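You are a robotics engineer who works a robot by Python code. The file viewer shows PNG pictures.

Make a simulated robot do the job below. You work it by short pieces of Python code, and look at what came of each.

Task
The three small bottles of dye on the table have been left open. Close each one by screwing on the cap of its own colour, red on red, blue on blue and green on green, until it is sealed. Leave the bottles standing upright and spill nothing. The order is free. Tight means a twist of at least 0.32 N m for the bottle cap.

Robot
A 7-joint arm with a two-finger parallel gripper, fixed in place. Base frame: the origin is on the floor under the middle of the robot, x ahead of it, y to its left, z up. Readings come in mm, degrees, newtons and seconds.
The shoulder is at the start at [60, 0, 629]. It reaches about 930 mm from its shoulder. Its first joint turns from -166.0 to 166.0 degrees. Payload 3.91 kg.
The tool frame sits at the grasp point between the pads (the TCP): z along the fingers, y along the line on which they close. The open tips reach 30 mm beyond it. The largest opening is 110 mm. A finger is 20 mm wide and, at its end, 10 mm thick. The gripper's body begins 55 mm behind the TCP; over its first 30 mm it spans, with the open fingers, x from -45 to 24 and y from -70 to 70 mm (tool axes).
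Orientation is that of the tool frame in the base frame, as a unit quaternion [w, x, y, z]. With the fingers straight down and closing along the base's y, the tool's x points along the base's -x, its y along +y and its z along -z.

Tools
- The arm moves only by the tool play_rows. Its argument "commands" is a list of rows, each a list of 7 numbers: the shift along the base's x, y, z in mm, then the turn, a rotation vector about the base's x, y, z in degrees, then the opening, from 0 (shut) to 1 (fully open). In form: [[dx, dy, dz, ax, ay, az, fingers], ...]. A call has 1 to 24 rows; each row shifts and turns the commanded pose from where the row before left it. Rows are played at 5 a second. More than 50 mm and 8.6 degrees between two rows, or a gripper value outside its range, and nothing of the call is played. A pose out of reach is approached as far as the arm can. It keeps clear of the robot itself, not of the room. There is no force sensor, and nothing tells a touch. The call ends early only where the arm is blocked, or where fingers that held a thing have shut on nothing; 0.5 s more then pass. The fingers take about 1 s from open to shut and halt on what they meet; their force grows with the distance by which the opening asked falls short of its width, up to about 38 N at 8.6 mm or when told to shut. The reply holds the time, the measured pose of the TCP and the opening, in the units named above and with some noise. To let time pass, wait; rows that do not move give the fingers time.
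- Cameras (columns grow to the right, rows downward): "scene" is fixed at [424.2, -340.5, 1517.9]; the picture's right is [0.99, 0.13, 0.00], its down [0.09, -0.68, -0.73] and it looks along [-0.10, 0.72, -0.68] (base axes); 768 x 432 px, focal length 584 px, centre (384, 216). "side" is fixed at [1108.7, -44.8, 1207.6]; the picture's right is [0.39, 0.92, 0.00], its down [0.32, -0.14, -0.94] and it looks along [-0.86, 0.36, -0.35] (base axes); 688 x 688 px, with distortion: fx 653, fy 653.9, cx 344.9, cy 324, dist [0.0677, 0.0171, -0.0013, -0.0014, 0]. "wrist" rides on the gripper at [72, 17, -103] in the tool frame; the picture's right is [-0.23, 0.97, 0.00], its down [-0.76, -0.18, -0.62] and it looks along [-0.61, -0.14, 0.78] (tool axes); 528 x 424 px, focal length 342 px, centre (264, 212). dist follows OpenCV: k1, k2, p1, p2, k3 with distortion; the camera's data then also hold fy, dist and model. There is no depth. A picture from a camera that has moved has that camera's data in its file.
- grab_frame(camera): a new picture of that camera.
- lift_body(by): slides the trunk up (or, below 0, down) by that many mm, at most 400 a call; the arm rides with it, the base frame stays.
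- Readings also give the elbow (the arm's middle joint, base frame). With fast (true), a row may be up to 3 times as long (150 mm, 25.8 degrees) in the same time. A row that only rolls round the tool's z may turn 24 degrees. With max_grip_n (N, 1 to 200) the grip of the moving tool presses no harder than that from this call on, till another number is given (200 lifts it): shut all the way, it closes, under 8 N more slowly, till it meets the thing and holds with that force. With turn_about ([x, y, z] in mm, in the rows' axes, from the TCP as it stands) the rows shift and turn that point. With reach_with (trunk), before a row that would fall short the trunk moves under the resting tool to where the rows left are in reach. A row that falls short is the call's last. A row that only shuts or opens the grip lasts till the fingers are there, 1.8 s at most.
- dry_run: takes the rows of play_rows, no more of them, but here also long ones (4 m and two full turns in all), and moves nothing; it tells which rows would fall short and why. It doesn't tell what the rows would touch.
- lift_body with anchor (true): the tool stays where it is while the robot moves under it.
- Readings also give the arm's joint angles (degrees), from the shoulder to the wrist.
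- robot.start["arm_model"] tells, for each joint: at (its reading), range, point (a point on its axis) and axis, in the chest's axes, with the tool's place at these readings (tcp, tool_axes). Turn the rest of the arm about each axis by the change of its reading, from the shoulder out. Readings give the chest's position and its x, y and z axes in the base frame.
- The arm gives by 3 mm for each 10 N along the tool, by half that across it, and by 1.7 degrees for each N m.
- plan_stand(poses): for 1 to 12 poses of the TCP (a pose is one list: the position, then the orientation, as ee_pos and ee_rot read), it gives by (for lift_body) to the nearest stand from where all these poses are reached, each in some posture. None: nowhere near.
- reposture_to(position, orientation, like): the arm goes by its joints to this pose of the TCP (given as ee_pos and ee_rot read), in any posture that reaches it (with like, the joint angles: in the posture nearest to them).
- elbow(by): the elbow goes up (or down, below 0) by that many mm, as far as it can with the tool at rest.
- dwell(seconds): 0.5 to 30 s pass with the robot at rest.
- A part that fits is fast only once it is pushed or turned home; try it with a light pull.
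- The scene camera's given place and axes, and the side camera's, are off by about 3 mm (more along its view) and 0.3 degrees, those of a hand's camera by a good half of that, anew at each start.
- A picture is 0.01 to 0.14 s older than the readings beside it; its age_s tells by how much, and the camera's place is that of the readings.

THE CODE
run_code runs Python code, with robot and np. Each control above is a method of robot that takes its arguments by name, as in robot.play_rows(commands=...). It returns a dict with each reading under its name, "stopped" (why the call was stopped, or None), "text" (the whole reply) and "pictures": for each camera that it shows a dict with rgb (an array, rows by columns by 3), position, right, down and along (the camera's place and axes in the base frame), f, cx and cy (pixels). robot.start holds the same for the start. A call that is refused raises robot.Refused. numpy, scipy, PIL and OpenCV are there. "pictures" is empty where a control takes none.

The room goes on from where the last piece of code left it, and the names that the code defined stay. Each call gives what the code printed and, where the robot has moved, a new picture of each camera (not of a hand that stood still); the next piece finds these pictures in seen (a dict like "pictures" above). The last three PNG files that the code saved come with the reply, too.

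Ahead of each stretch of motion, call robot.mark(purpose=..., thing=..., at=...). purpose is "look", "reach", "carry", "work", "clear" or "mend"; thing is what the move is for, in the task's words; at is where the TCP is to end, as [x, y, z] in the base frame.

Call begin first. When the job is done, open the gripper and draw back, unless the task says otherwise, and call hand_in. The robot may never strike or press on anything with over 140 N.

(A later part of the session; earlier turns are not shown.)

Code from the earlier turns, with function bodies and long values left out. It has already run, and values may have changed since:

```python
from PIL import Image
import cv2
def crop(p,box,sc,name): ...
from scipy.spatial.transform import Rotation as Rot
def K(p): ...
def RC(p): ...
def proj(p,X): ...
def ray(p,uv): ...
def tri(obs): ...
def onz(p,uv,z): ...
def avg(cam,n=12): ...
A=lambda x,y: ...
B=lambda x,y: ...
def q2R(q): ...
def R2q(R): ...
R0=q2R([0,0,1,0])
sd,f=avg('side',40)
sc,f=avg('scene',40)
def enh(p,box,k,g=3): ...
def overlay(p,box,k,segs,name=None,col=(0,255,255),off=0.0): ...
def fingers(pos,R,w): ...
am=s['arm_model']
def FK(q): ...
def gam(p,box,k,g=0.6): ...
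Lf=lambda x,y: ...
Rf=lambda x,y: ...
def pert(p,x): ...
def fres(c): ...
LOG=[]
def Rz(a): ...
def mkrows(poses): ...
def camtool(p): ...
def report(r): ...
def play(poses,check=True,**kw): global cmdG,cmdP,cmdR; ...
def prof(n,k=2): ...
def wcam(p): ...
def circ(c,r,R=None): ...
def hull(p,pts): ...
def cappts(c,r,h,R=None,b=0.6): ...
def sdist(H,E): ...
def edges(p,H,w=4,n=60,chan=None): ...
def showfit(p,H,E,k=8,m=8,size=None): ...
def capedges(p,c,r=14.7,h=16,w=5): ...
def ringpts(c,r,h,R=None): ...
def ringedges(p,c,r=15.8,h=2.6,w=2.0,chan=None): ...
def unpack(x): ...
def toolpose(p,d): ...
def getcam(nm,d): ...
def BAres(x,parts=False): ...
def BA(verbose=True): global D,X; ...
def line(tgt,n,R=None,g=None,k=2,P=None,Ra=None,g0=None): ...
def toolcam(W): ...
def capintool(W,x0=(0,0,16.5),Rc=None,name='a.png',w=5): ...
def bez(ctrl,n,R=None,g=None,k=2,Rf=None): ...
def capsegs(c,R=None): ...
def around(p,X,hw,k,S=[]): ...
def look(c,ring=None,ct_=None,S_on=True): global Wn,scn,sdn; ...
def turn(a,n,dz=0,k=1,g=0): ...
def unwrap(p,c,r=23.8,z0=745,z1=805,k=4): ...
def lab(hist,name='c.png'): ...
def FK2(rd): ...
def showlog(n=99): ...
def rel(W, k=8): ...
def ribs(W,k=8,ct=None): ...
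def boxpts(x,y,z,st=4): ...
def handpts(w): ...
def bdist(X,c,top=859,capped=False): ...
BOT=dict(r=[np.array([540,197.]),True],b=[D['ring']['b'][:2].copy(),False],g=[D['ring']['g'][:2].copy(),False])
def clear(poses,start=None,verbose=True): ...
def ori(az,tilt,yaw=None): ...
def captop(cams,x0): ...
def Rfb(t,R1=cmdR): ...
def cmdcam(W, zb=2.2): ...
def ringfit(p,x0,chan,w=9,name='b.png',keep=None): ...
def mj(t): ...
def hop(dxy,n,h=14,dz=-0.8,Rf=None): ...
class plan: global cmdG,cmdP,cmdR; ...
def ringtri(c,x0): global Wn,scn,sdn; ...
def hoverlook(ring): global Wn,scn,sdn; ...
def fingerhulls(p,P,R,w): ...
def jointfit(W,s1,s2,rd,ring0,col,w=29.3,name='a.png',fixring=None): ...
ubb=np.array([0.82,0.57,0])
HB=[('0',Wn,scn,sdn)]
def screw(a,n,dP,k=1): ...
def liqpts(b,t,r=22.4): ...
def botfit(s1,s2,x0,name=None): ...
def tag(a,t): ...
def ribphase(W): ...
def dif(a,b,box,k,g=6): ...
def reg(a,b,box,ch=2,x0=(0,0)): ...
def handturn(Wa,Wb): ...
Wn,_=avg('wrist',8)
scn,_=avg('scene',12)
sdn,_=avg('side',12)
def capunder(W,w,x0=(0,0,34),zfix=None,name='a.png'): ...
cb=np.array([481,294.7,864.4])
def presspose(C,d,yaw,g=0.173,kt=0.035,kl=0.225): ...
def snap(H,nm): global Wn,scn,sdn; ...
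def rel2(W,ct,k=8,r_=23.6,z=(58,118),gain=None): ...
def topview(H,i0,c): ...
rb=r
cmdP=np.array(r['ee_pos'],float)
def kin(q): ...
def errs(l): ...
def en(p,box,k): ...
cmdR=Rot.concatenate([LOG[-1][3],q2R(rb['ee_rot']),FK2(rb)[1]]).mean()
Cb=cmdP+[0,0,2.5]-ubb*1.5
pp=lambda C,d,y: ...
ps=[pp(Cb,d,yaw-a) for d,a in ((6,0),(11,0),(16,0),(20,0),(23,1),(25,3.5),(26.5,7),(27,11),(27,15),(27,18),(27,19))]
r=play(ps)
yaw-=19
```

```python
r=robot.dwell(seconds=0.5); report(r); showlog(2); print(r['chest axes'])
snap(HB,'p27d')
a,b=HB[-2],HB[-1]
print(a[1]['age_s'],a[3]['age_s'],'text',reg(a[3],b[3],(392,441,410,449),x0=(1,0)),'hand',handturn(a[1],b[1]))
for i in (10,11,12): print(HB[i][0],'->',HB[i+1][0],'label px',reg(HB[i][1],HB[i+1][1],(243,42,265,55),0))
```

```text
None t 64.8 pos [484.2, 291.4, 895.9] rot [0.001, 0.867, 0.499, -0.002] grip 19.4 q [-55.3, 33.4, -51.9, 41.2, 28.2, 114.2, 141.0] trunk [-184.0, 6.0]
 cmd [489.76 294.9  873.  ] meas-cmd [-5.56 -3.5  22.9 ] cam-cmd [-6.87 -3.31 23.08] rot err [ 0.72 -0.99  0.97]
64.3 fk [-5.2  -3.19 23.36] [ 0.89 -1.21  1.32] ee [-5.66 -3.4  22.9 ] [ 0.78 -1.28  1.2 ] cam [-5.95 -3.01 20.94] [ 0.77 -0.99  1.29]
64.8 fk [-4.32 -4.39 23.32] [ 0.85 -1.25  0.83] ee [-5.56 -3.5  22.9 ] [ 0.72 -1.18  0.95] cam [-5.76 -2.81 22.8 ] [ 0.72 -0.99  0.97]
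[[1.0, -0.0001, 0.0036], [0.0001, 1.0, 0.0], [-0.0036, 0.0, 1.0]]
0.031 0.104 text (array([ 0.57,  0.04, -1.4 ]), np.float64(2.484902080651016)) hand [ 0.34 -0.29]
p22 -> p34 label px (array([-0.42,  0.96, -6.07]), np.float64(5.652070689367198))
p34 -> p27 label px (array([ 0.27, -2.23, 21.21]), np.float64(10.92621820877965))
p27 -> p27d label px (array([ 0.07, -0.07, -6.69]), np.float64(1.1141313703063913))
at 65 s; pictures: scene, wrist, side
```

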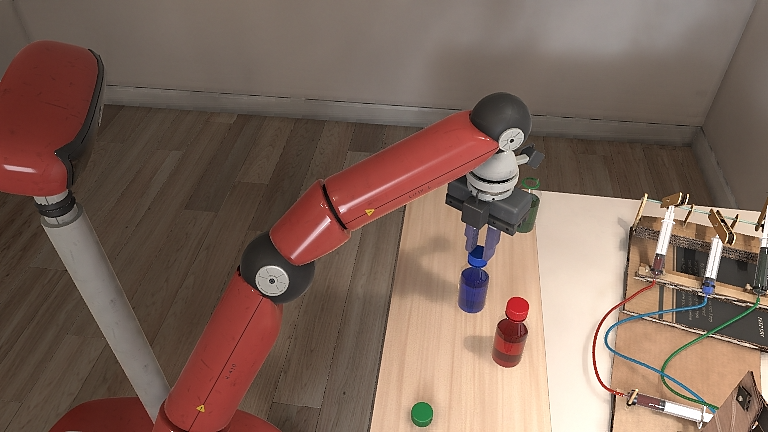

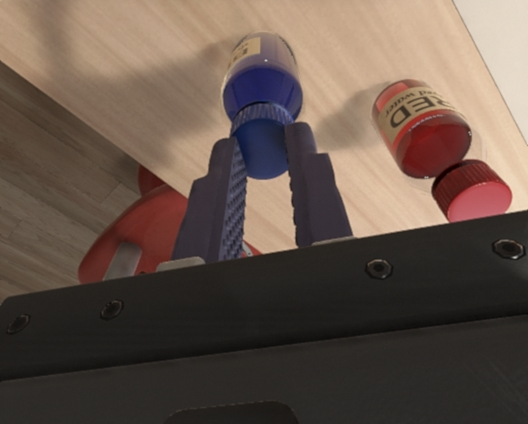

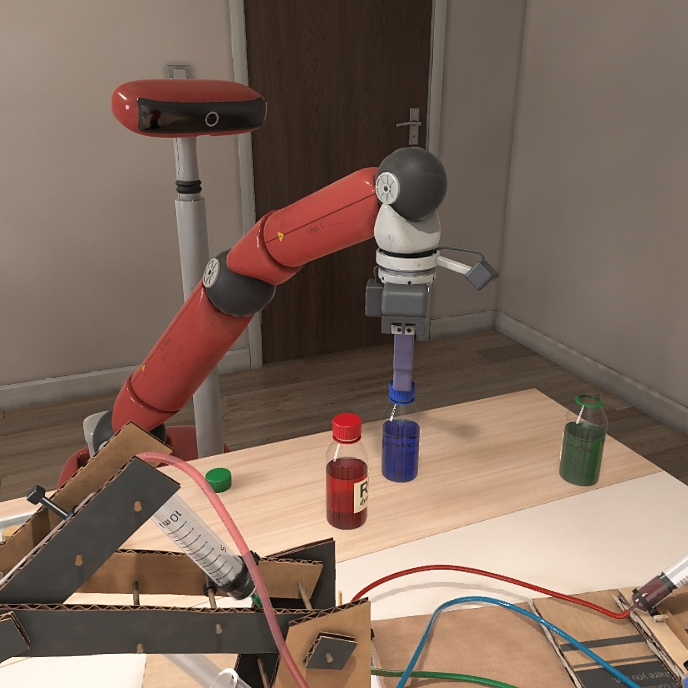

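```python
robot.mark(purpose='clear',thing='blue cap',at=[484,292,903])
Cb2=Cb+[0.7,-0.7,0]
ps=[pp(Cb2,d,yaw) for d in (23,15,7,0)]+[(Cb2+[0,0,5],Rz(yaw)*R0,0.173),(Cb2+[0,0,7],Rz(yaw)*R0,0.173)]
r=play(ps); showlog(2); print(r['chest axes'])
snap(HB,'off'); ct=capunder(Wn,19.3,x0=(0,-1,37)); print(ct)
print(botfit(scn,sdn,np.array([483,294.])))
red_top=captop([pert(scn,D['sc']),pert(sdn,D['sd'])],[539,198.5,864.5]); print(red_top)
```

```text
None t 66.4 pos [484.9, 292.3, 903.3] rot [0.0, 0.871, 0.492, -0.003] grip 19.2 q [-53.0, 32.1, -46.3, 39.2, 25.2, 115.3, 143.8] trunk [-184.0, 6.0]
 cmd [483.57 291.44 907.  ] meas-cmd [ 1.33  0.86 -3.7 ] cam-cmd [-0.92  0.62 -2.53] rot err [-0.18  0.56  0.11]
64.8 fk [-4.32 -4.39 23.32] [ 0.85 -1.25  0.83] ee [-5.56 -3.5  22.9 ] [ 0.72 -1.18  0.95] cam [-5.76 -2.81 22.8 ] [ 0.72 -0.99  0.97]
66.4 fk [ 2.1  -0.64 -2.84] [-0.07  0.3   0.02] ee [ 1.33  0.86 -3.7 ] [-0.17  0.3   0.02] cam [ 0.19  1.09 -2.82] [-0.18  0.56  0.11]
[[1.0, 0.0, -0.0019], [0.0, 1.0, -0.0031], [0.0019, 0.0031, 1.0]]
[ 0.51 -0.73 37.05]
[483.71 293.42 482.84 294.3   22.56]
[539.04 198.15 864.72]
at 66 s; pictures: scene, wrist, side, a.png
```

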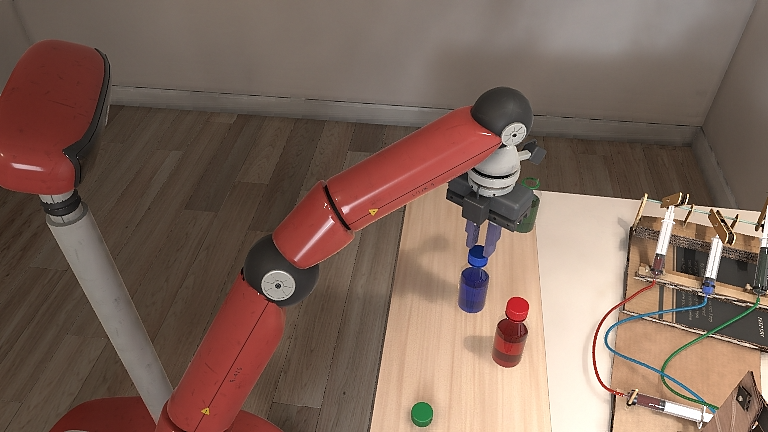

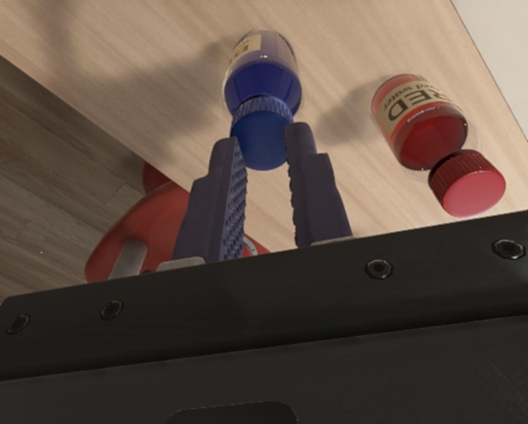

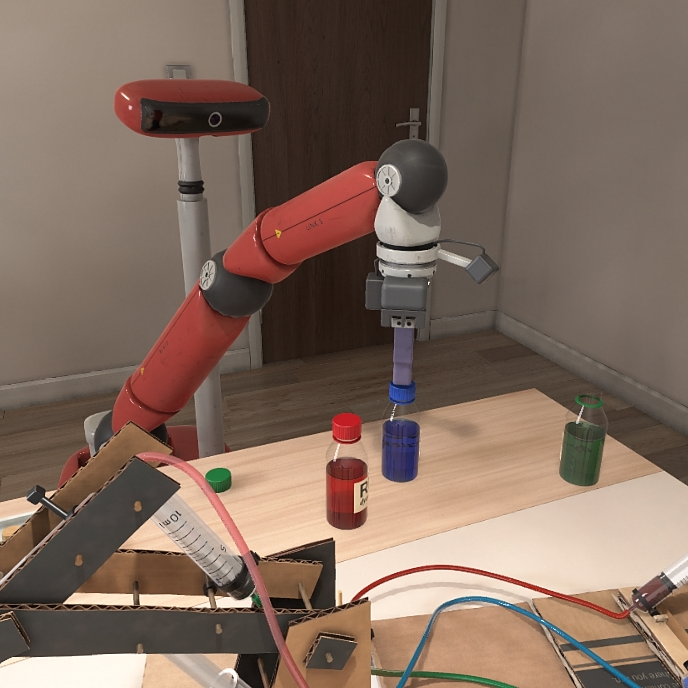

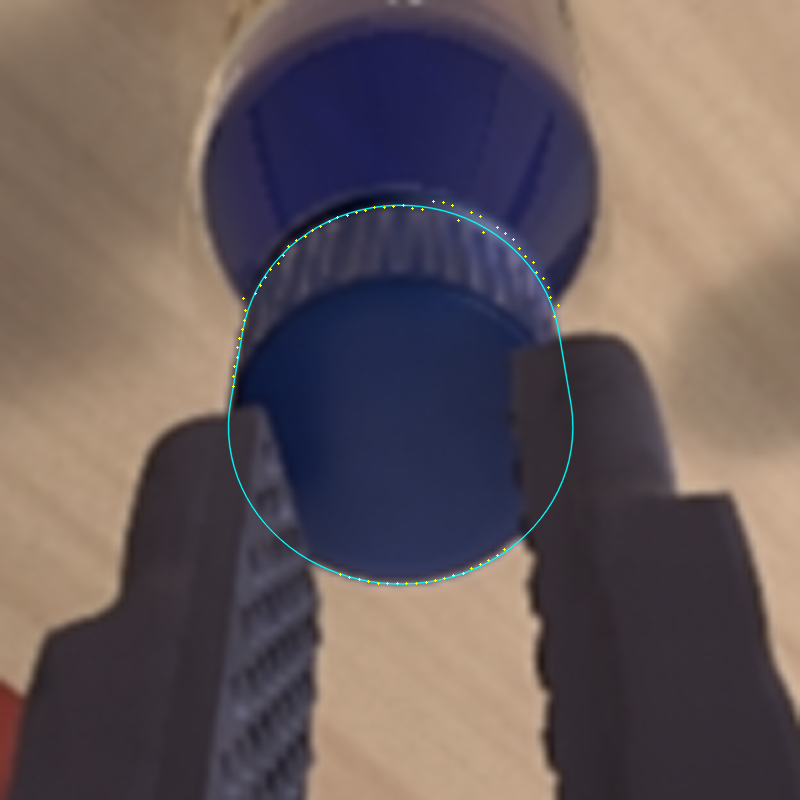

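```python
BIAS=np.array([-0.6,2.3,-5.5]); BOT['b']=[np.array([482.6,294.5]),True]; BOT['r'][0]=red_top[:2]
yaw+=42
ps=bez([[502,260,909],[521,228,909],[539.7,195.8,905]],7,R=Rz(yaw)*R0,k=2)
print(clear(ps,verbose=False))
robot.mark(purpose='reach',thing='red cap',at=[539,198,895])
r=play(ps); showlog(1); print(r['chest axes'])
HR=[]; snap(HR,'top'); ct=capunder(Wn,19.3,x0=(0,0,34.5)); print(ct)
cb=red_top
Image.fromarray(np.hstack([around(pert(scn,D['sc']),cb,40,10,capsegs(cb)+fingers(cb+[0,0,34.5],cmdR,19)),around(pert(sdn,D['sd']),cb,40,10,capsegs(cb)+fingers(cb+[0,0,34.5],cmdR,19))])).save('b.png')
```

```text
[  3.5    5.62 165.53 130.  ]
None t 68.3 pos [540.8, 195.9, 901.8] rot [-0.001, 0.636, 0.771, -0.002] grip 19.2 q [-37.7, 31.5, -38.7, 38.4, 21.1, 114.7, 91.4] trunk [-184.0, 6.0]
 cmd [539.7 195.8 905. ] meas-cmd [ 1.1  0.1 -3.2] cam-cmd [-0.19 -1.2  -4.13] rot err [-0.13  0.55  0.15]
68.3 fk [ 1.38 -1.48 -2.45] [-0.02  0.31  0.15] ee [ 1.1  0.1 -3.2] [-0.1   0.23  0.06] cam [ 0.32 -0.1  -4.41] [-0.13  0.55  0.15]
[[1.0, 0.0, -0.0023], [0.0, 1.0, -0.0024], [0.0023, 0.0024, 1.0]]
[ 1.43  0.38 35.54]
at 68 s; pictures: scene, wrist, side, a.png, b.png
```

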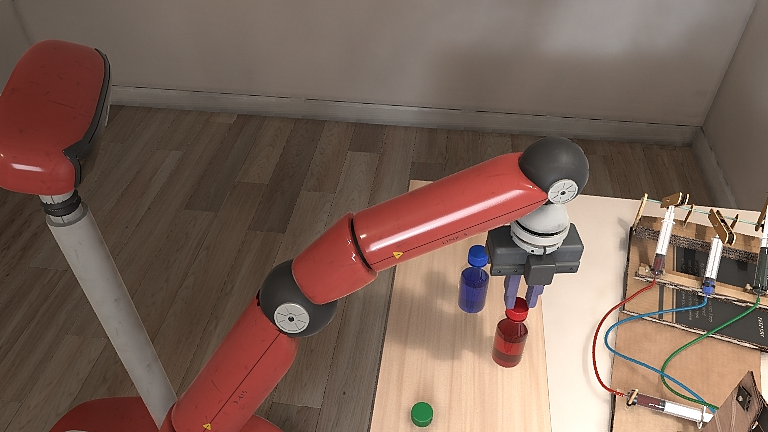

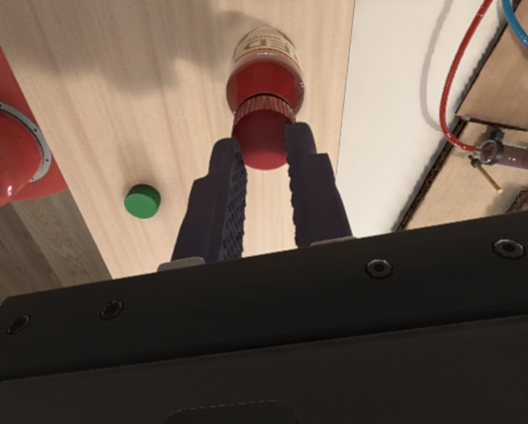

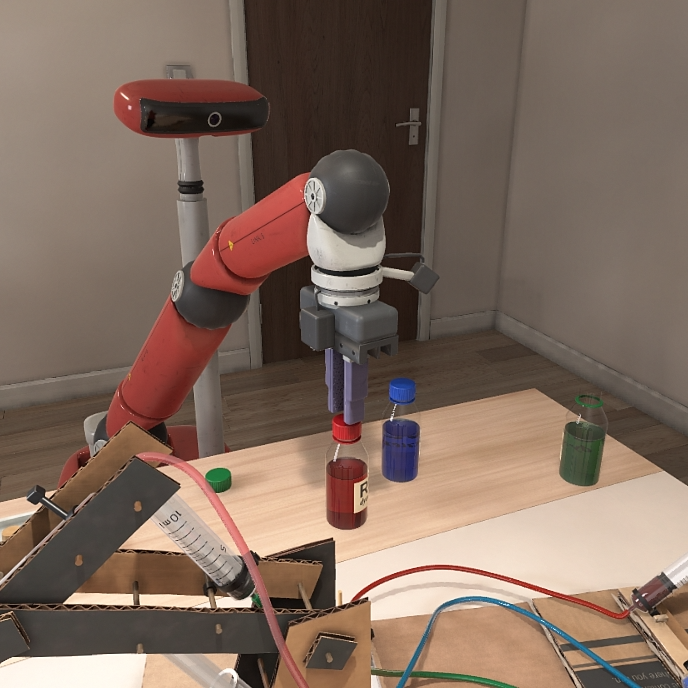

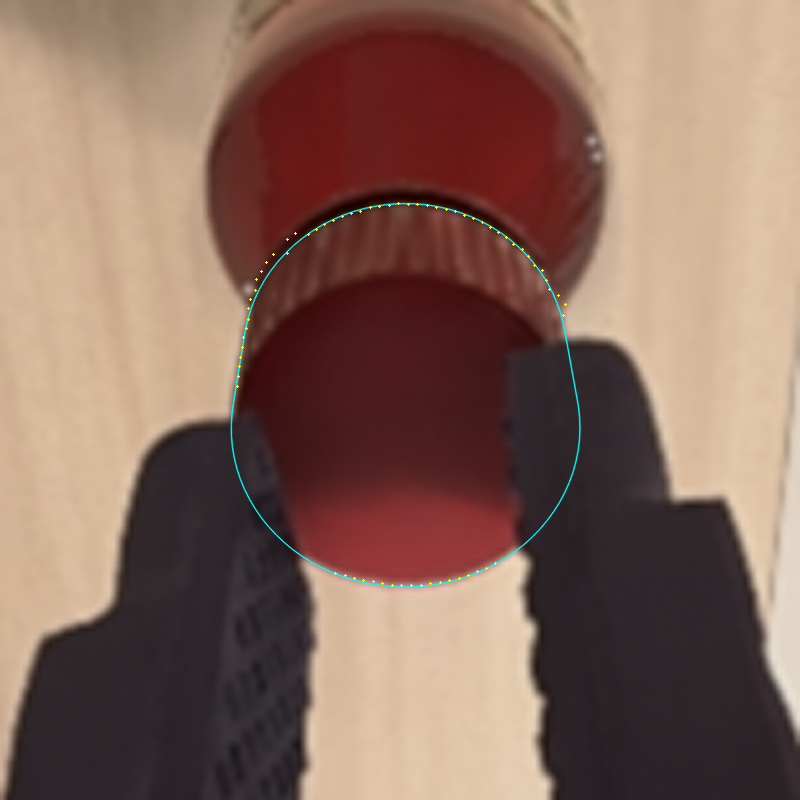

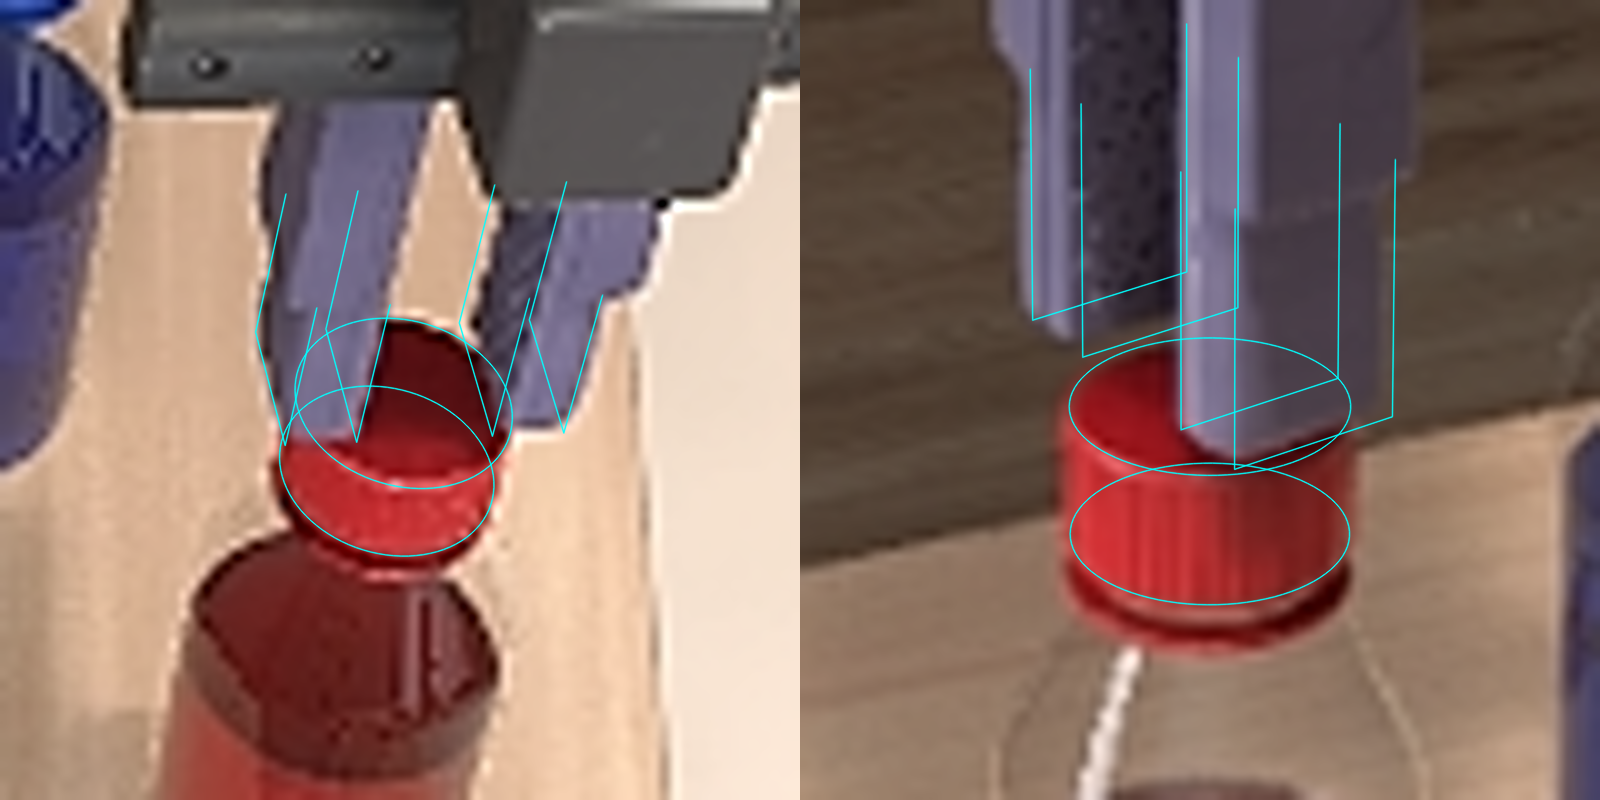

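```python
Cr=cmdP+cmdR.apply([1.2,0.35,5.3])
ps=[(Cr+[0,0,2.5],cmdR,0.173)]+[pp(Cr,d,yaw-a) for d,a in ((1,0),(6,0),(11,0),(16,0),(20,0),(23,1),(25,3.5),(26.5,7),(27,11),(27,15),(27,18),(27,19),(27,19),(27,19),(27,19))]
robot.mark(purpose='work',thing='red cap',at=[539,198,895])
r=play(ps); yaw-=19; showlog(2); print(r['chest axes'])
snap(HR,'p27')
def topview(H,i0,c):
    cts=[capunder(h[1],19.3,x0=(0.3,0,35.3 if h[0]=='top' else 30)) for h in H[i0:]]; print(np.array(cts))
    Image.fromarray(np.vstack([rel2(h[1],ct) for h,ct in zip(H[i0:],cts)]+[rel2(h[1],ct,r_=15,z=(0,18)) for h,ct in zip(H[i0:],cts)])).save('c.png')
    print('bottle',botfit(scn,sdn,np.array(c[:2])))
    c=np.array([c[0],c[1],815]); Image.fromarray(np.hstack([around(pert(scn,D['sc']),c,50,8),cv2.resize(around(pert(sdn,D['sd']),c,66,6),(800,800))])).save('b.png')
topview(HR,0,cb)
```

```text
None t 71.5 pos [541.7, 197.8, 895.4] rot [-0.001, 0.75, 0.661, -0.003] grip 19.3 q [-38.4, 32.9, -41.2, 38.6, 22.8, 114.3, 108.8] trunk [-184.0, 6.0]
 cmd [547.52 198.9  872.7 ] meas-cmd [-5.82 -1.1  22.7 ] cam-cmd [-7.78 -3.05 23.36] rot err [ 0.29 -0.94  1.07]
68.3 fk [ 1.38 -1.48 -2.45] [-0.02  0.31  0.15] ee [ 1.1  0.1 -3.2] [-0.1   0.23  0.06] cam [ 0.32 -0.1  -4.41] [-0.13  0.55  0.15]
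71.5 fk [-6.01 -4.06 24.16] [ 0.4  -1.12  0.96] ee [-5.82 -1.1  22.7 ] [ 0.49 -1.16  0.88] cam [-6.96 -2.17 23.07] [ 0.29 -0.94  1.07]
[[1.0, 0.0, 0.0038], [0.0, 1.0, -0.0005], [-0.0038, 0.0005, 1.0]]
[[ 1.33  0.37 35.8 ]
 [-0.54 -1.23 30.08]]
bottle [539.92 197.06 539.16 197.75  22.59]
at 72 s; pictures: scene, wrist, side, a.png, c.png, b.png
```

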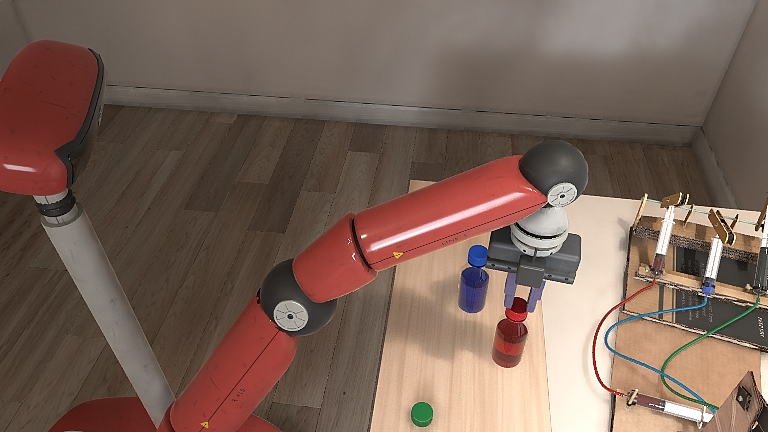

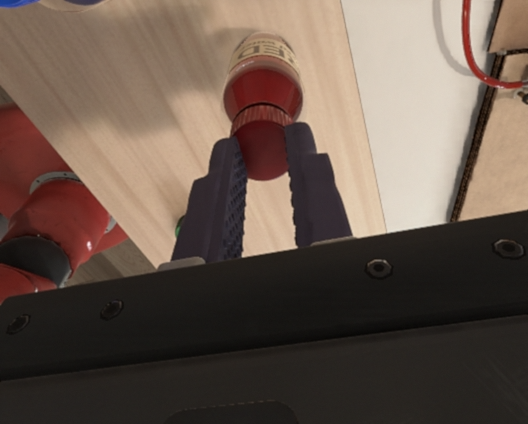

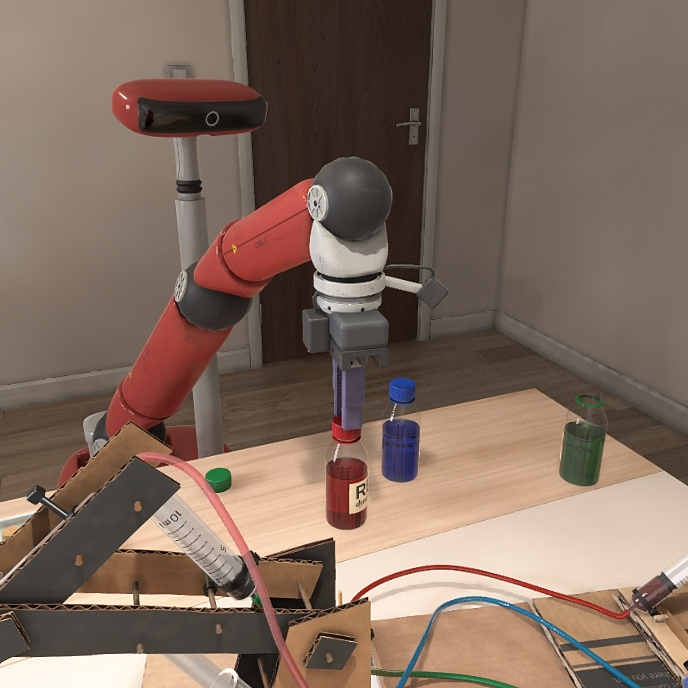

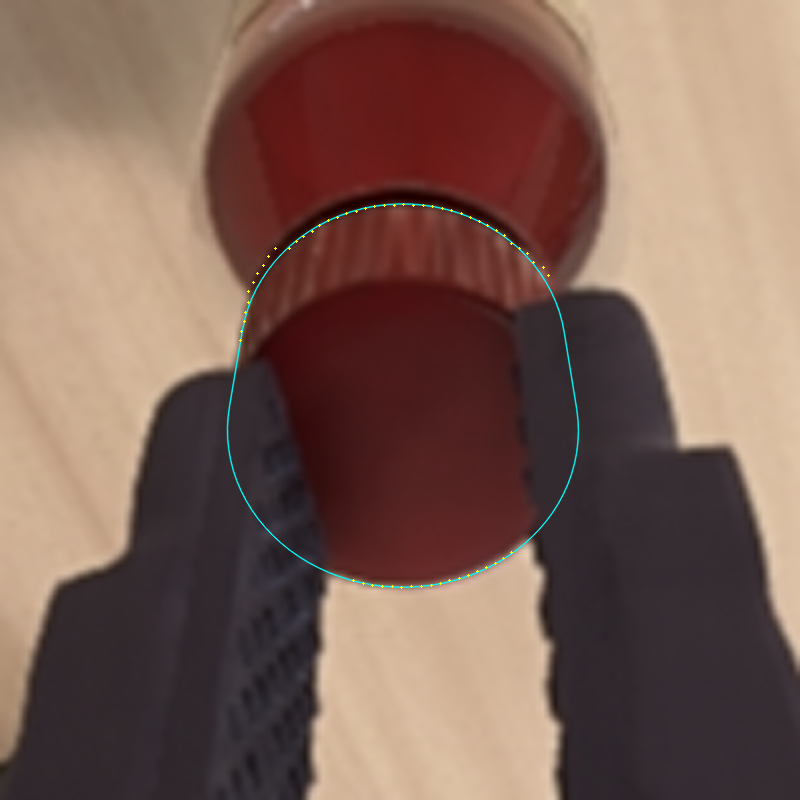

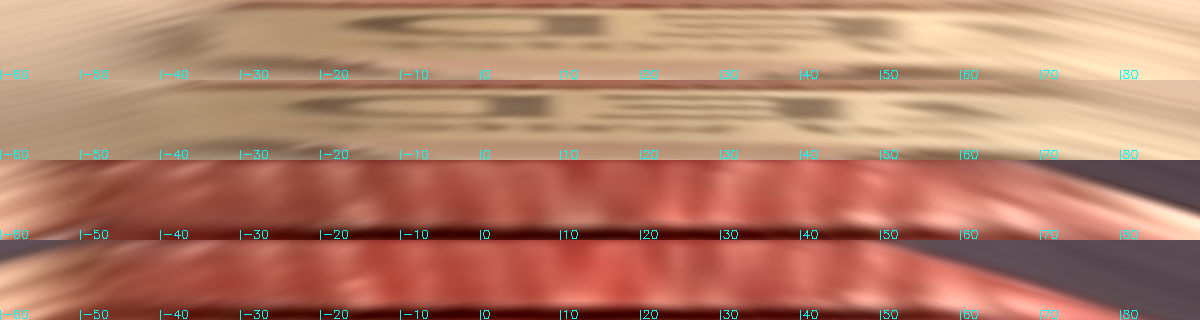

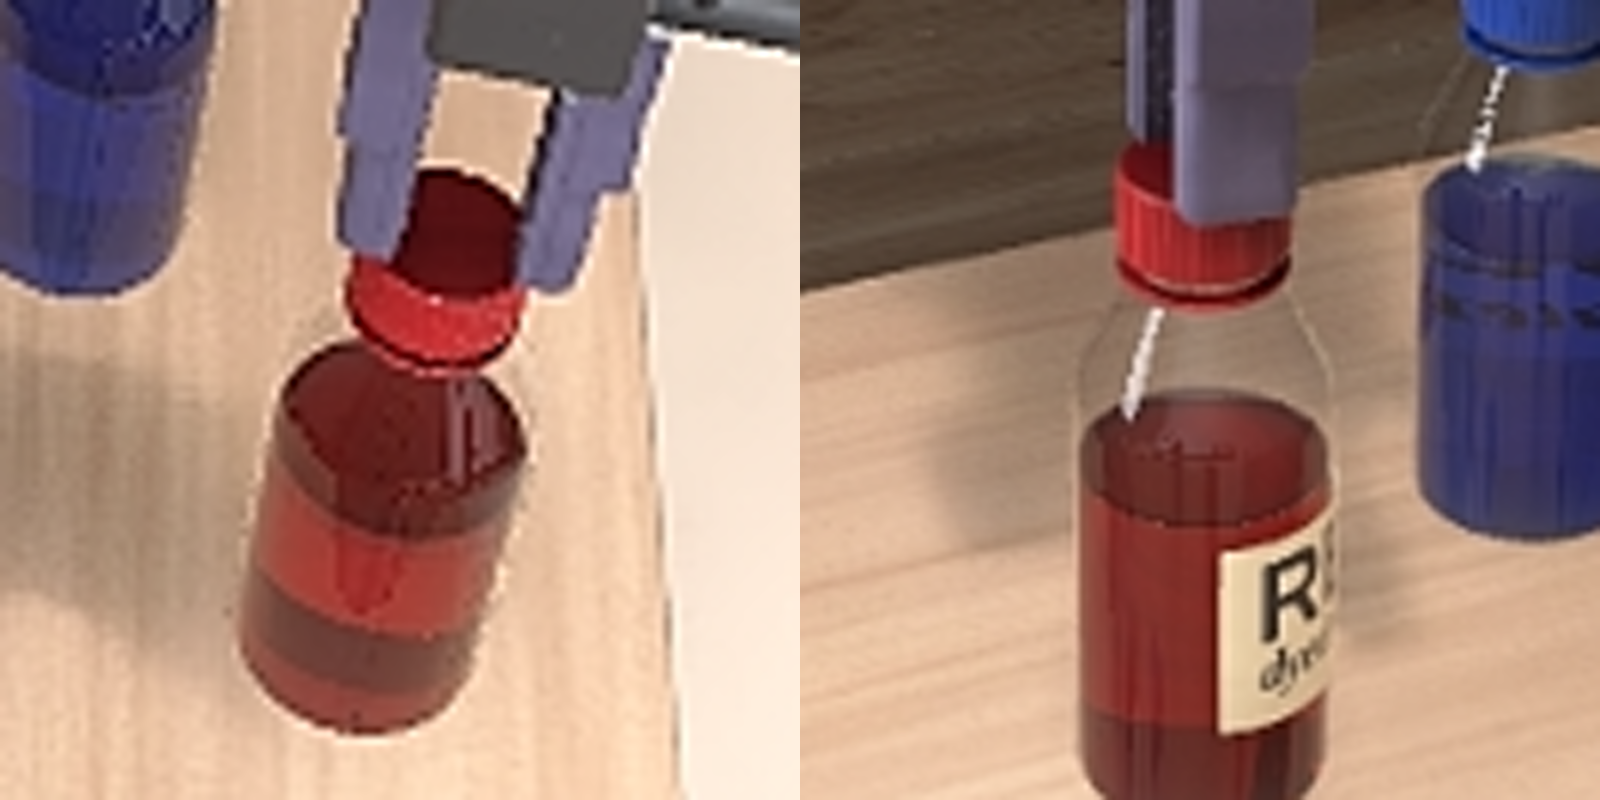

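```python
ug=np.array([np.cos(np.radians(44)),np.sin(np.radians(44)),0])
gg=np.array([*BOT['g'][0],816])-BIAS-ug*3.5
pre=gg-ug*30+[0,0,30]
y0=yaw
with plan() as pl:
    a=pl.add([pp(Cr,d,yaw) for d in (23,15,7,0)]+[(Cr+[-2,0,7],Rz(yaw)*R0,0.173),(Cr+[-7,2,13],Rz(yaw)*R0,0.22)])
    Rfg=lambda t:ori(44,35*min(1,t*1.25),y0+(44-y0)*t)
    b=pl.add(bez([[505,240,945],[485,400,940],pre],20,g=0.75,k=2,Rf=Rfg))
m=clear(b+[(gg,b[-1][1],0.62)],start=a[-1]); rows=mkrows(a+b); print(np.linalg.norm(np.array(rows)[:,3:6],axis=1).max())
print(robot.dry_run(commands=mkrows(a[3:]+b+[(gg,b[-1][1],0.62)]))['text'])
```

```text
[530.2 203.2 915.6] 0.23 r,b,g,table [ 12.2  66.3 222.8 138.6]
[525.7 212.6 920.4] 0.25 r,b,g,table [ 15.7  59.  220.2 141.6]
[520.1 227.9 925.4] 0.28 r,b,g,table [ 20.8  47.8 215.4 145.7]
[515.7 244.2 928.6] 0.31 r,b,g,table [ 31.1  37.6 213.2 148.9]
[512.2 260.9 930.4] 0.34 r,b,g,table [ 47.   29.3 203.8 150.4]
[509.7 277.8 930.9] 0.37 r,b,g,table [ 58.8  24.4 184.5 149.9]
[507.9 294.8 930.4] 0.4 r,b,g,table [ 69.7  21.9 165.5 148.2]
[506.9 311.9 929. ] 0.43 r,b,g,table [ 80.   18.9 147.1 145.4]
[506.6 328.9 926.6] 0.46 r,b,g,table [ 91.   16.  129.4 141.2]
[507.1 345.7 923.2] 0.48 r,b,g,table [101.9  16.8 112.7 136.2]
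[508.4 362.2 918.9] 0.51 r,b,g,table [108.   26.2  96.5 130.7]
[510.6 378.4 913.7] 0.54 r,b,g,table [110.2  35.8  79.3 124.6]
[513.6 394.1 907.5] 0.57 r,b,g,table [115.5  42.3  63.6 118.1]
[517.4 409.2 900.4] 0.6 r,b,g,table [123.9  47.2  50.1 111.4]
[522.2 423.5 892.3] 0.63 r,b,g,table [132.5  46.4  39.3 104.6]
[527.9 437.  883.3] 0.66 r,b,g,table [138.1  49.8  29.8  97.8]
[534.4 449.3 873.5] 0.69 r,b,g,table [143.5  60.4  25.2  90.9]
[541.9 460.5 862.8] 0.72 r,b,g,table [150.   72.7  23.2  83.7]
[547.2 467.3 855.3] 0.74 r,b,g,table [156.5  68.8  20.   78.7]
[550.  470.5 851.5] 0.75 r,b,g,table [160.8  64.7  18.8  76.2]
[571.6 491.3 821.5] 0.62 r,b,g,table [165.8  65.4  10.1  46.2]
8.259570455796233
every row is in reach
at 72 s; pictures: scene, wrist, side
```

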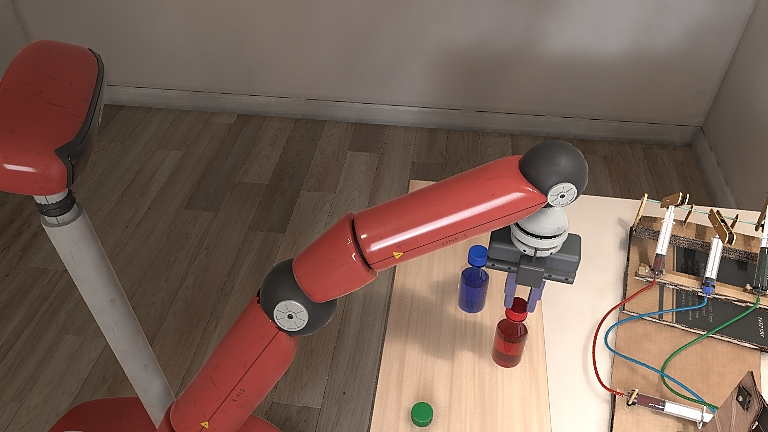

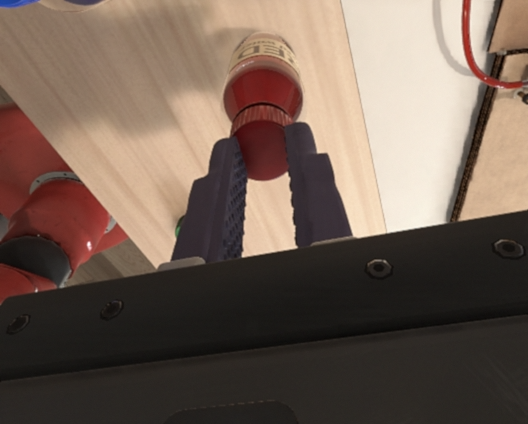

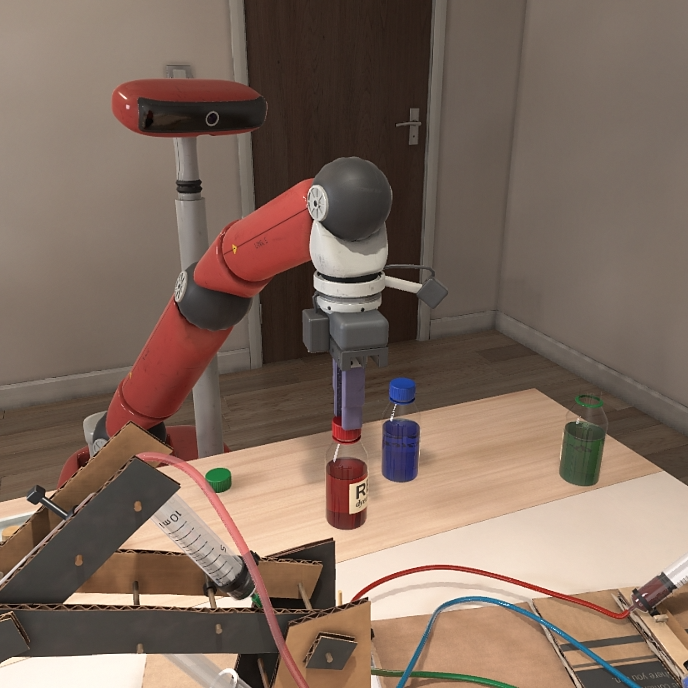

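```python
robot.mark(purpose='clear',thing='red cap',at=[533,199,909])
r=play(a); showlog(1); assert not r['stopped']
robot.mark(purpose='reach',thing='green bottle',at=[571,493,817])
r=play(b); showlog(1); yaw=44
Wn,_=avg('wrist',8); scn,_=avg('scene',12); sdn,_=avg('side',12)
x=D['ring']['g']; P=cmdP+BIAS; S=[circ(x,D['rr'])]+fingers(P,cmdR,r['grip_width'])
Image.fromarray(np.hstack([around(pert(scn,D['sc']),x,50,8,S),around(pert(sdn,D['sd']),x,80,5,S)])).save('a.png')
xc=x-np.r_[BIAS[:2],0]
overlay(cmdcam(Wn,BIAS[2]),(100,0,430,280),4,[circ(xc,D['rr']),circ([xc[0],xc[1],742.5],22.5),circ([xc[0],xc[1],805.5],22.5)],'b.png');
```

```text
None t 73.3 pos [534.3, 198.5, 909.0] rot [0.0, 0.754, 0.657, -0.004] grip 24.5 q [-36.7, 30.6, -34.5, 37.6, 18.5, 115.4, 112.1] trunk [-184.0, 6.0]
 cmd [532.82 199.04 912.7 ] meas-cmd [ 1.48 -0.54 -3.7 ] cam-cmd [-0.85 -1.52 -3.03] rot err [-0.28  0.5   0.29]
73.3 fk [ 0.39 -2.08 -4.03] [-0.16  0.28  0.2 ] ee [ 1.48 -0.54 -3.7 ] [-0.3   0.35  0.23] cam [-0.01 -0.65 -3.32] [-0.28  0.5   0.29]
None t 77.8 pos [550.4, 469.7, 849.3] rot [0.28, -0.358, 0.884, 0.112] grip 82.6 q [-47.4, 30.2, -7.3, 52.2, 5.2, 62.5, -2.7] trunk [-184.0, 6.0]
 cmd [550.04 470.47 851.5 ] meas-cmd [ 0.36 -0.77 -2.2 ] cam-cmd [ 1.9   0.61 -0.72] rot err [-0.09 -0.4  -0.1 ]
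77.8 fk [-0.   -2.   -1.18] [ 0.08 -0.19 -0.02] ee [ 0.36 -0.77 -2.2 ] [-0.04 -0.17  0.05] cam [ 0.95  0.68 -1.52] [-0.09 -0.4  -0.1 ]
at 78 s; pictures: scene, wrist, side, a.png, b.png
```

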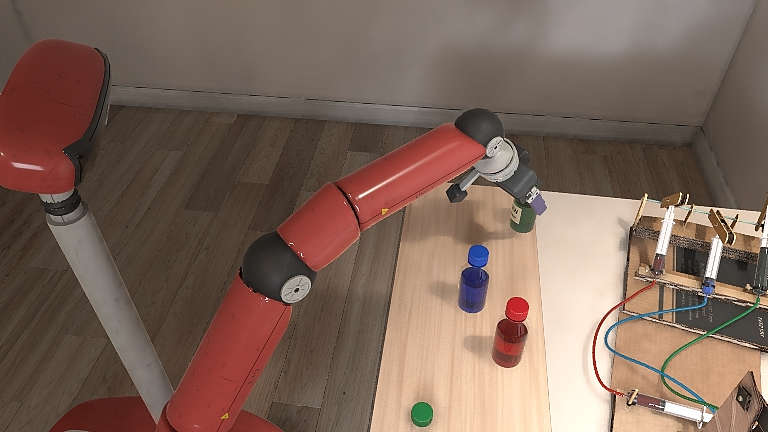

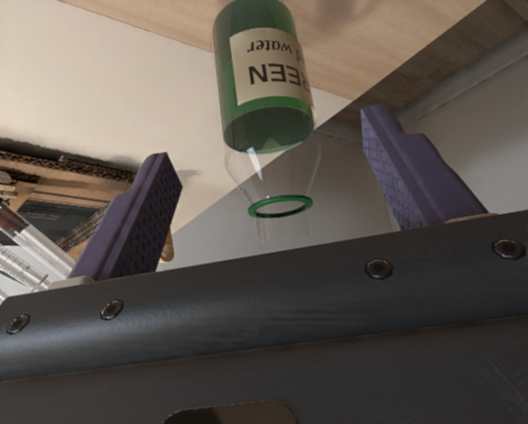

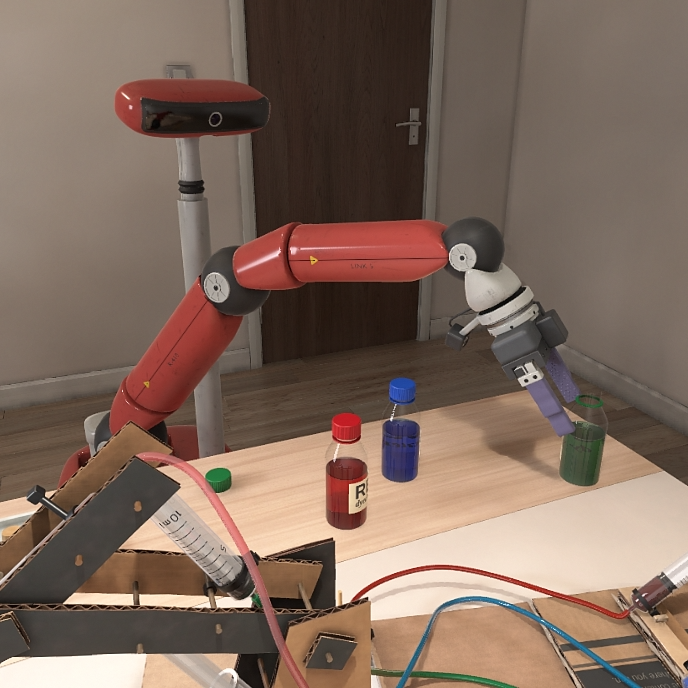

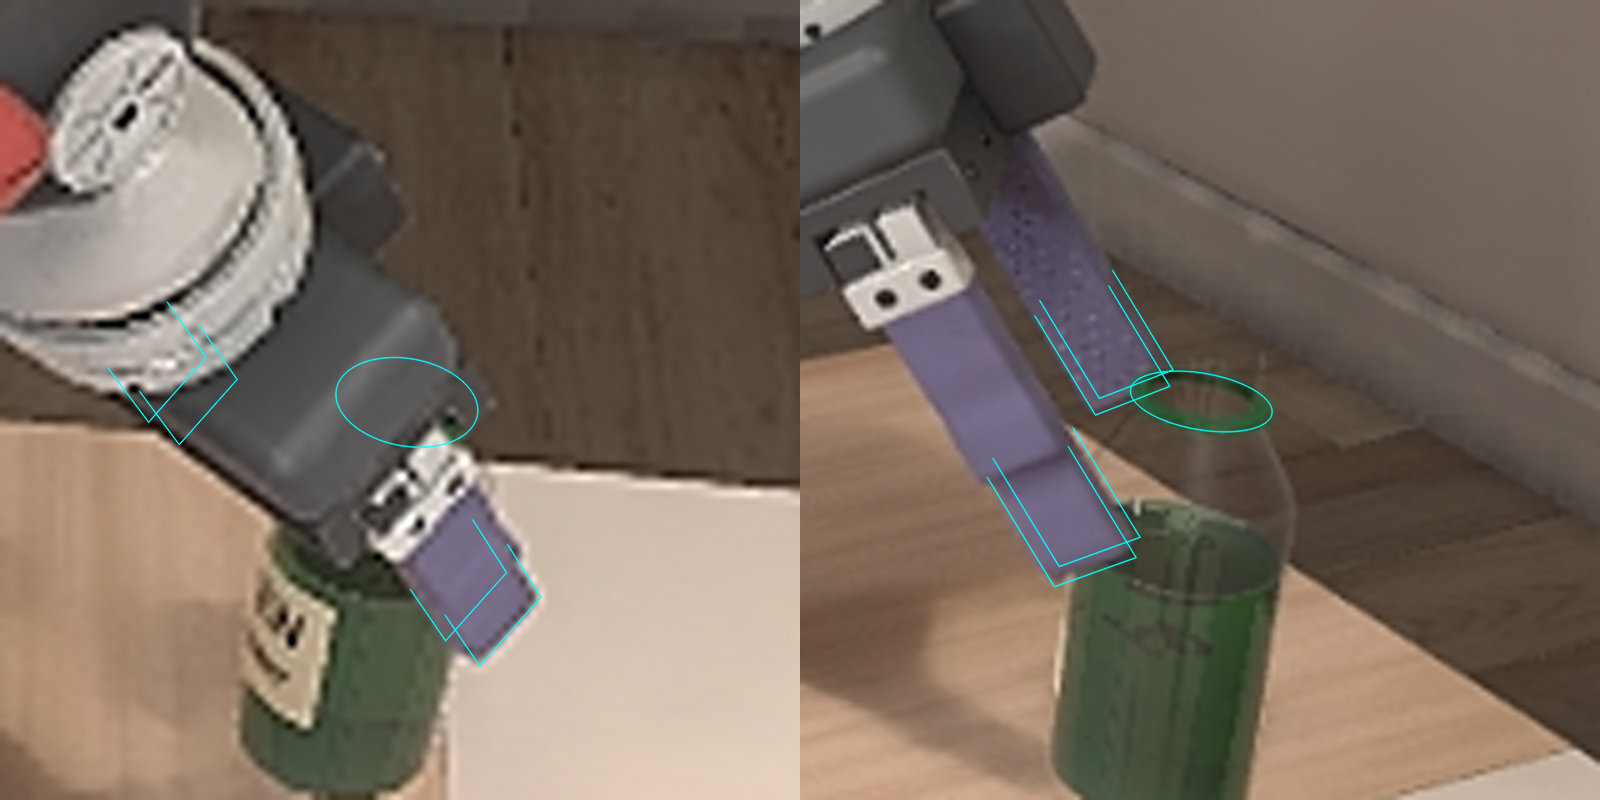

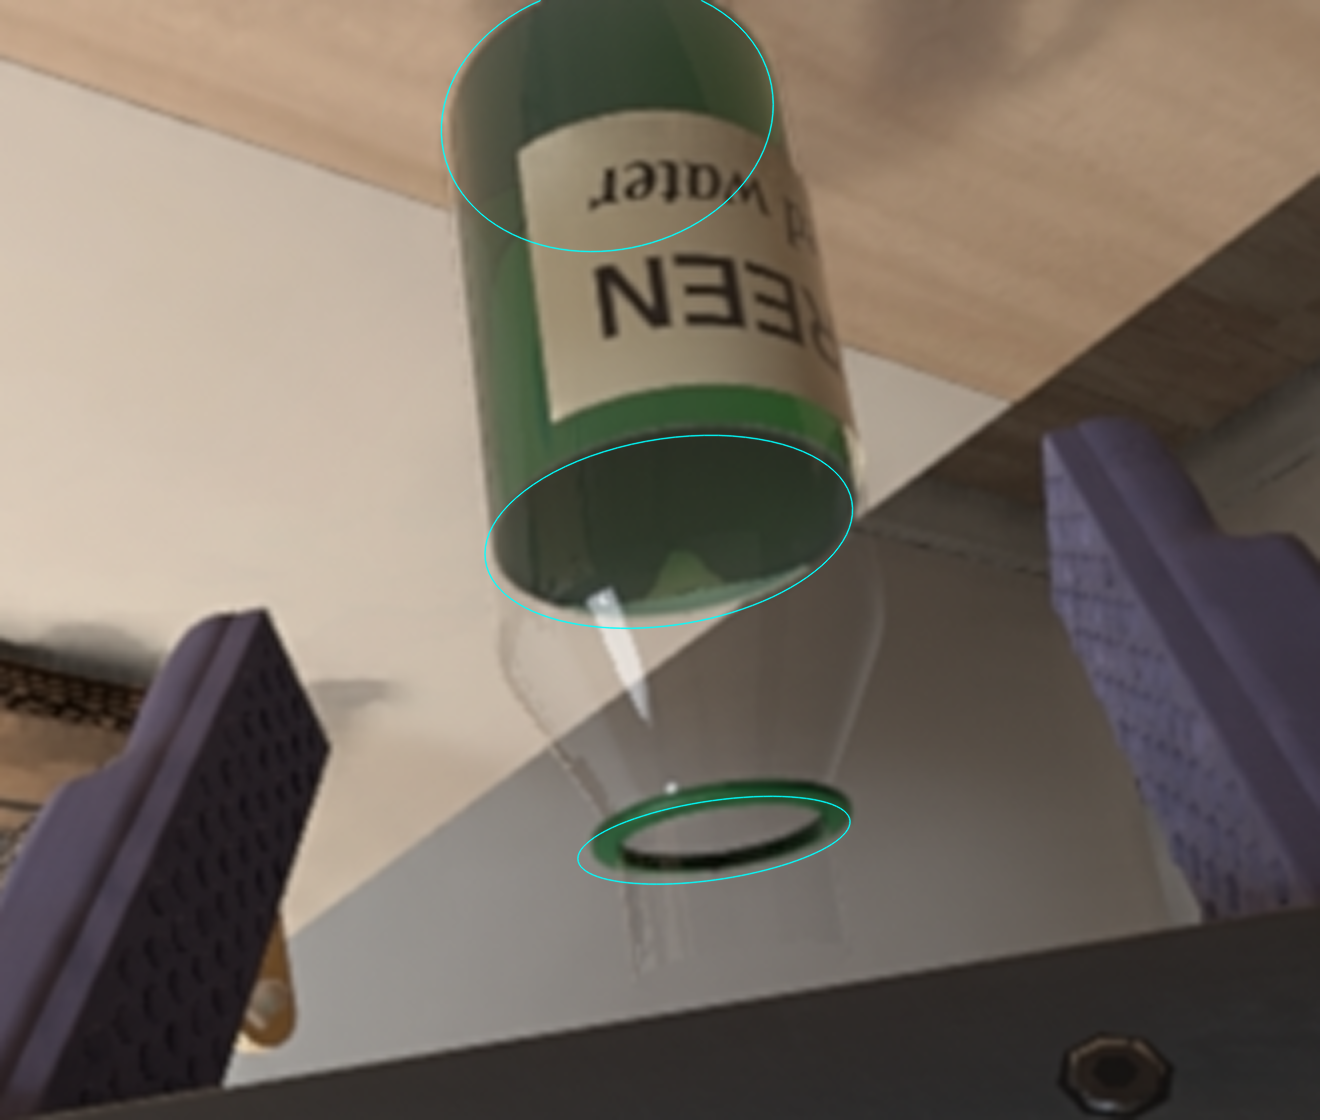

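```python
BIAS=np.array([-0.3,1.8,-4.2])
t=gg+cmdR.apply([0,0.8,0])+ug*0.8-[0,0,1.2]
r=play(line(t,5,g=0.6)); assert not r['stopped']
r=play([(cmdP,cmdR,0.0)],max_grip_n=22); showlog(2); print(r['chest axes'])
look('g',ct_=False)
print(botfit(scn,sdn,BOT['g'][0]),botfit(sc,sd,BOT['g'][0]))
dxy=np.array([402,366.])-BOT['g'][0]
ps=hop(dxy,16,h=16); clear(ps); print(robot.dry_run(commands=mkrows(ps))['text'])
for uv in ((410.6,180),(385,332),(370,425)): print(onz(pert(sc,D['sc']),uv,739.3))
```

```text
None t 79.2 pos [572.9, 491.7, 817.0] rot [0.279, -0.356, 0.884, 0.115] grip 67.6 q [-46.7, 35.9, -6.7, 47.8, 5.8, 61.2, -2.6] trunk [-184.0, 6.0]
 cmd [571.64 492.44 820.3 ] meas-cmd [ 1.26 -0.74 -3.3 ] cam-cmd [ 3.67  0.76 -2.39] rot err [ 0.14 -0.07 -0.02]
None t 80.6 pos [572.5, 491.8, 816.7] rot [0.281, -0.357, 0.884, 0.112] grip 46.6 q [-46.9, 35.8, -6.9, 48.0, 5.5, 61.0, -2.5] trunk [-184.0, 6.0]
 cmd [571.64 492.44 820.3 ] meas-cmd [ 0.86 -0.64 -3.6 ] cam-cmd [ 2.86  0.05 -0.68] rot err [-0.18 -0.31 -0.11]
79.2 fk [ 0.15 -1.27 -1.62] [0.36 0.12 0.03] ee [ 1.26 -0.74 -3.3 ] [ 0.29  0.08 -0.04] cam [ 2.71  0.82 -3.18] [ 0.14 -0.07 -0.02]
80.6 fk [ 0.22 -1.64 -1.47] [ 0.18 -0.2  -0.06] ee [ 0.86 -0.64 -3.6 ] [ 0.04 -0.25 -0.07] cam [ 1.9   0.12 -1.47] [-0.18 -0.31 -0.11]
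[[1.0, 0.0, -0.0021], [0.0, 1.0, -0.0035], [0.0021, 0.0035, 1.0]]
[574.68 494.85 575.05 495.16  22.67] [574.49 494.81 573.85 495.84  22.69]
[571.6 492.4 821.3] 0.0 r,b,g,table [176.1  70.1  -9.7  46.6]
[569.6 490.9 825.8] 0.0 r,b,g,table [175.4  69.5 -10.   48.8]
[563.5 486.3 831.9] 0.0 r,b,g,table [171.9  68.2 -10.9  53.8]
[552.3 477.7 835.7] 0.0 r,b,g,table [164.4  67.  -12.5  59.2]
[535.9 465.3 836.3] 0.0 r,b,g,table [153.6  63.9 -10.6  61.9]
[515.4 449.8 836.3] 0.0 r,b,g,table [142.7  56.2   7.4  62.3]
[492.5 432.4 836.3] 0.0 r,b,g,table [133.8  35.9  33.1  62.3]
[469.  414.6 836.3] 0.0 r,b,g,table [128.4  19.9  61.7  62.3]
[446.9 397.9 836.3] 0.0 r,b,g,table [125.9  16.5  90.4  62.3]
[428.1 383.6 836.3] 0.0 r,b,g,table [125.8  18.9 116.6  62.3]
[413.9 372.8 835.2] 0.0 r,b,g,table [127.6  25.8 138.2  61.2]
[404.9 366.1 832.1] 0.0 r,b,g,table [130.3  31.8 153.7  58.1]
[400.9 363.  827.7] 0.0 r,b,g,table [131.9  34.1 162.8  53.7]
[400.1 362.4 823.3] 0.0 r,b,g,table [131.3  32.9 166.5  49.3]
[400.1 362.4 820.4] 0.0 r,b,g,table [130.5  32.  167.2  46.4]
[400.1 362.4 819.5] 0.0 r,b,g,table [130.3  31.7 167.2  45.5]
every row is in reach
[349.79 602.84 739.3 ]
[347.87 217.17 739.3 ]
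[348.    57.75 739.3 ]
at 81 s; pictures: scene, wrist, side, a.png, b.png
```

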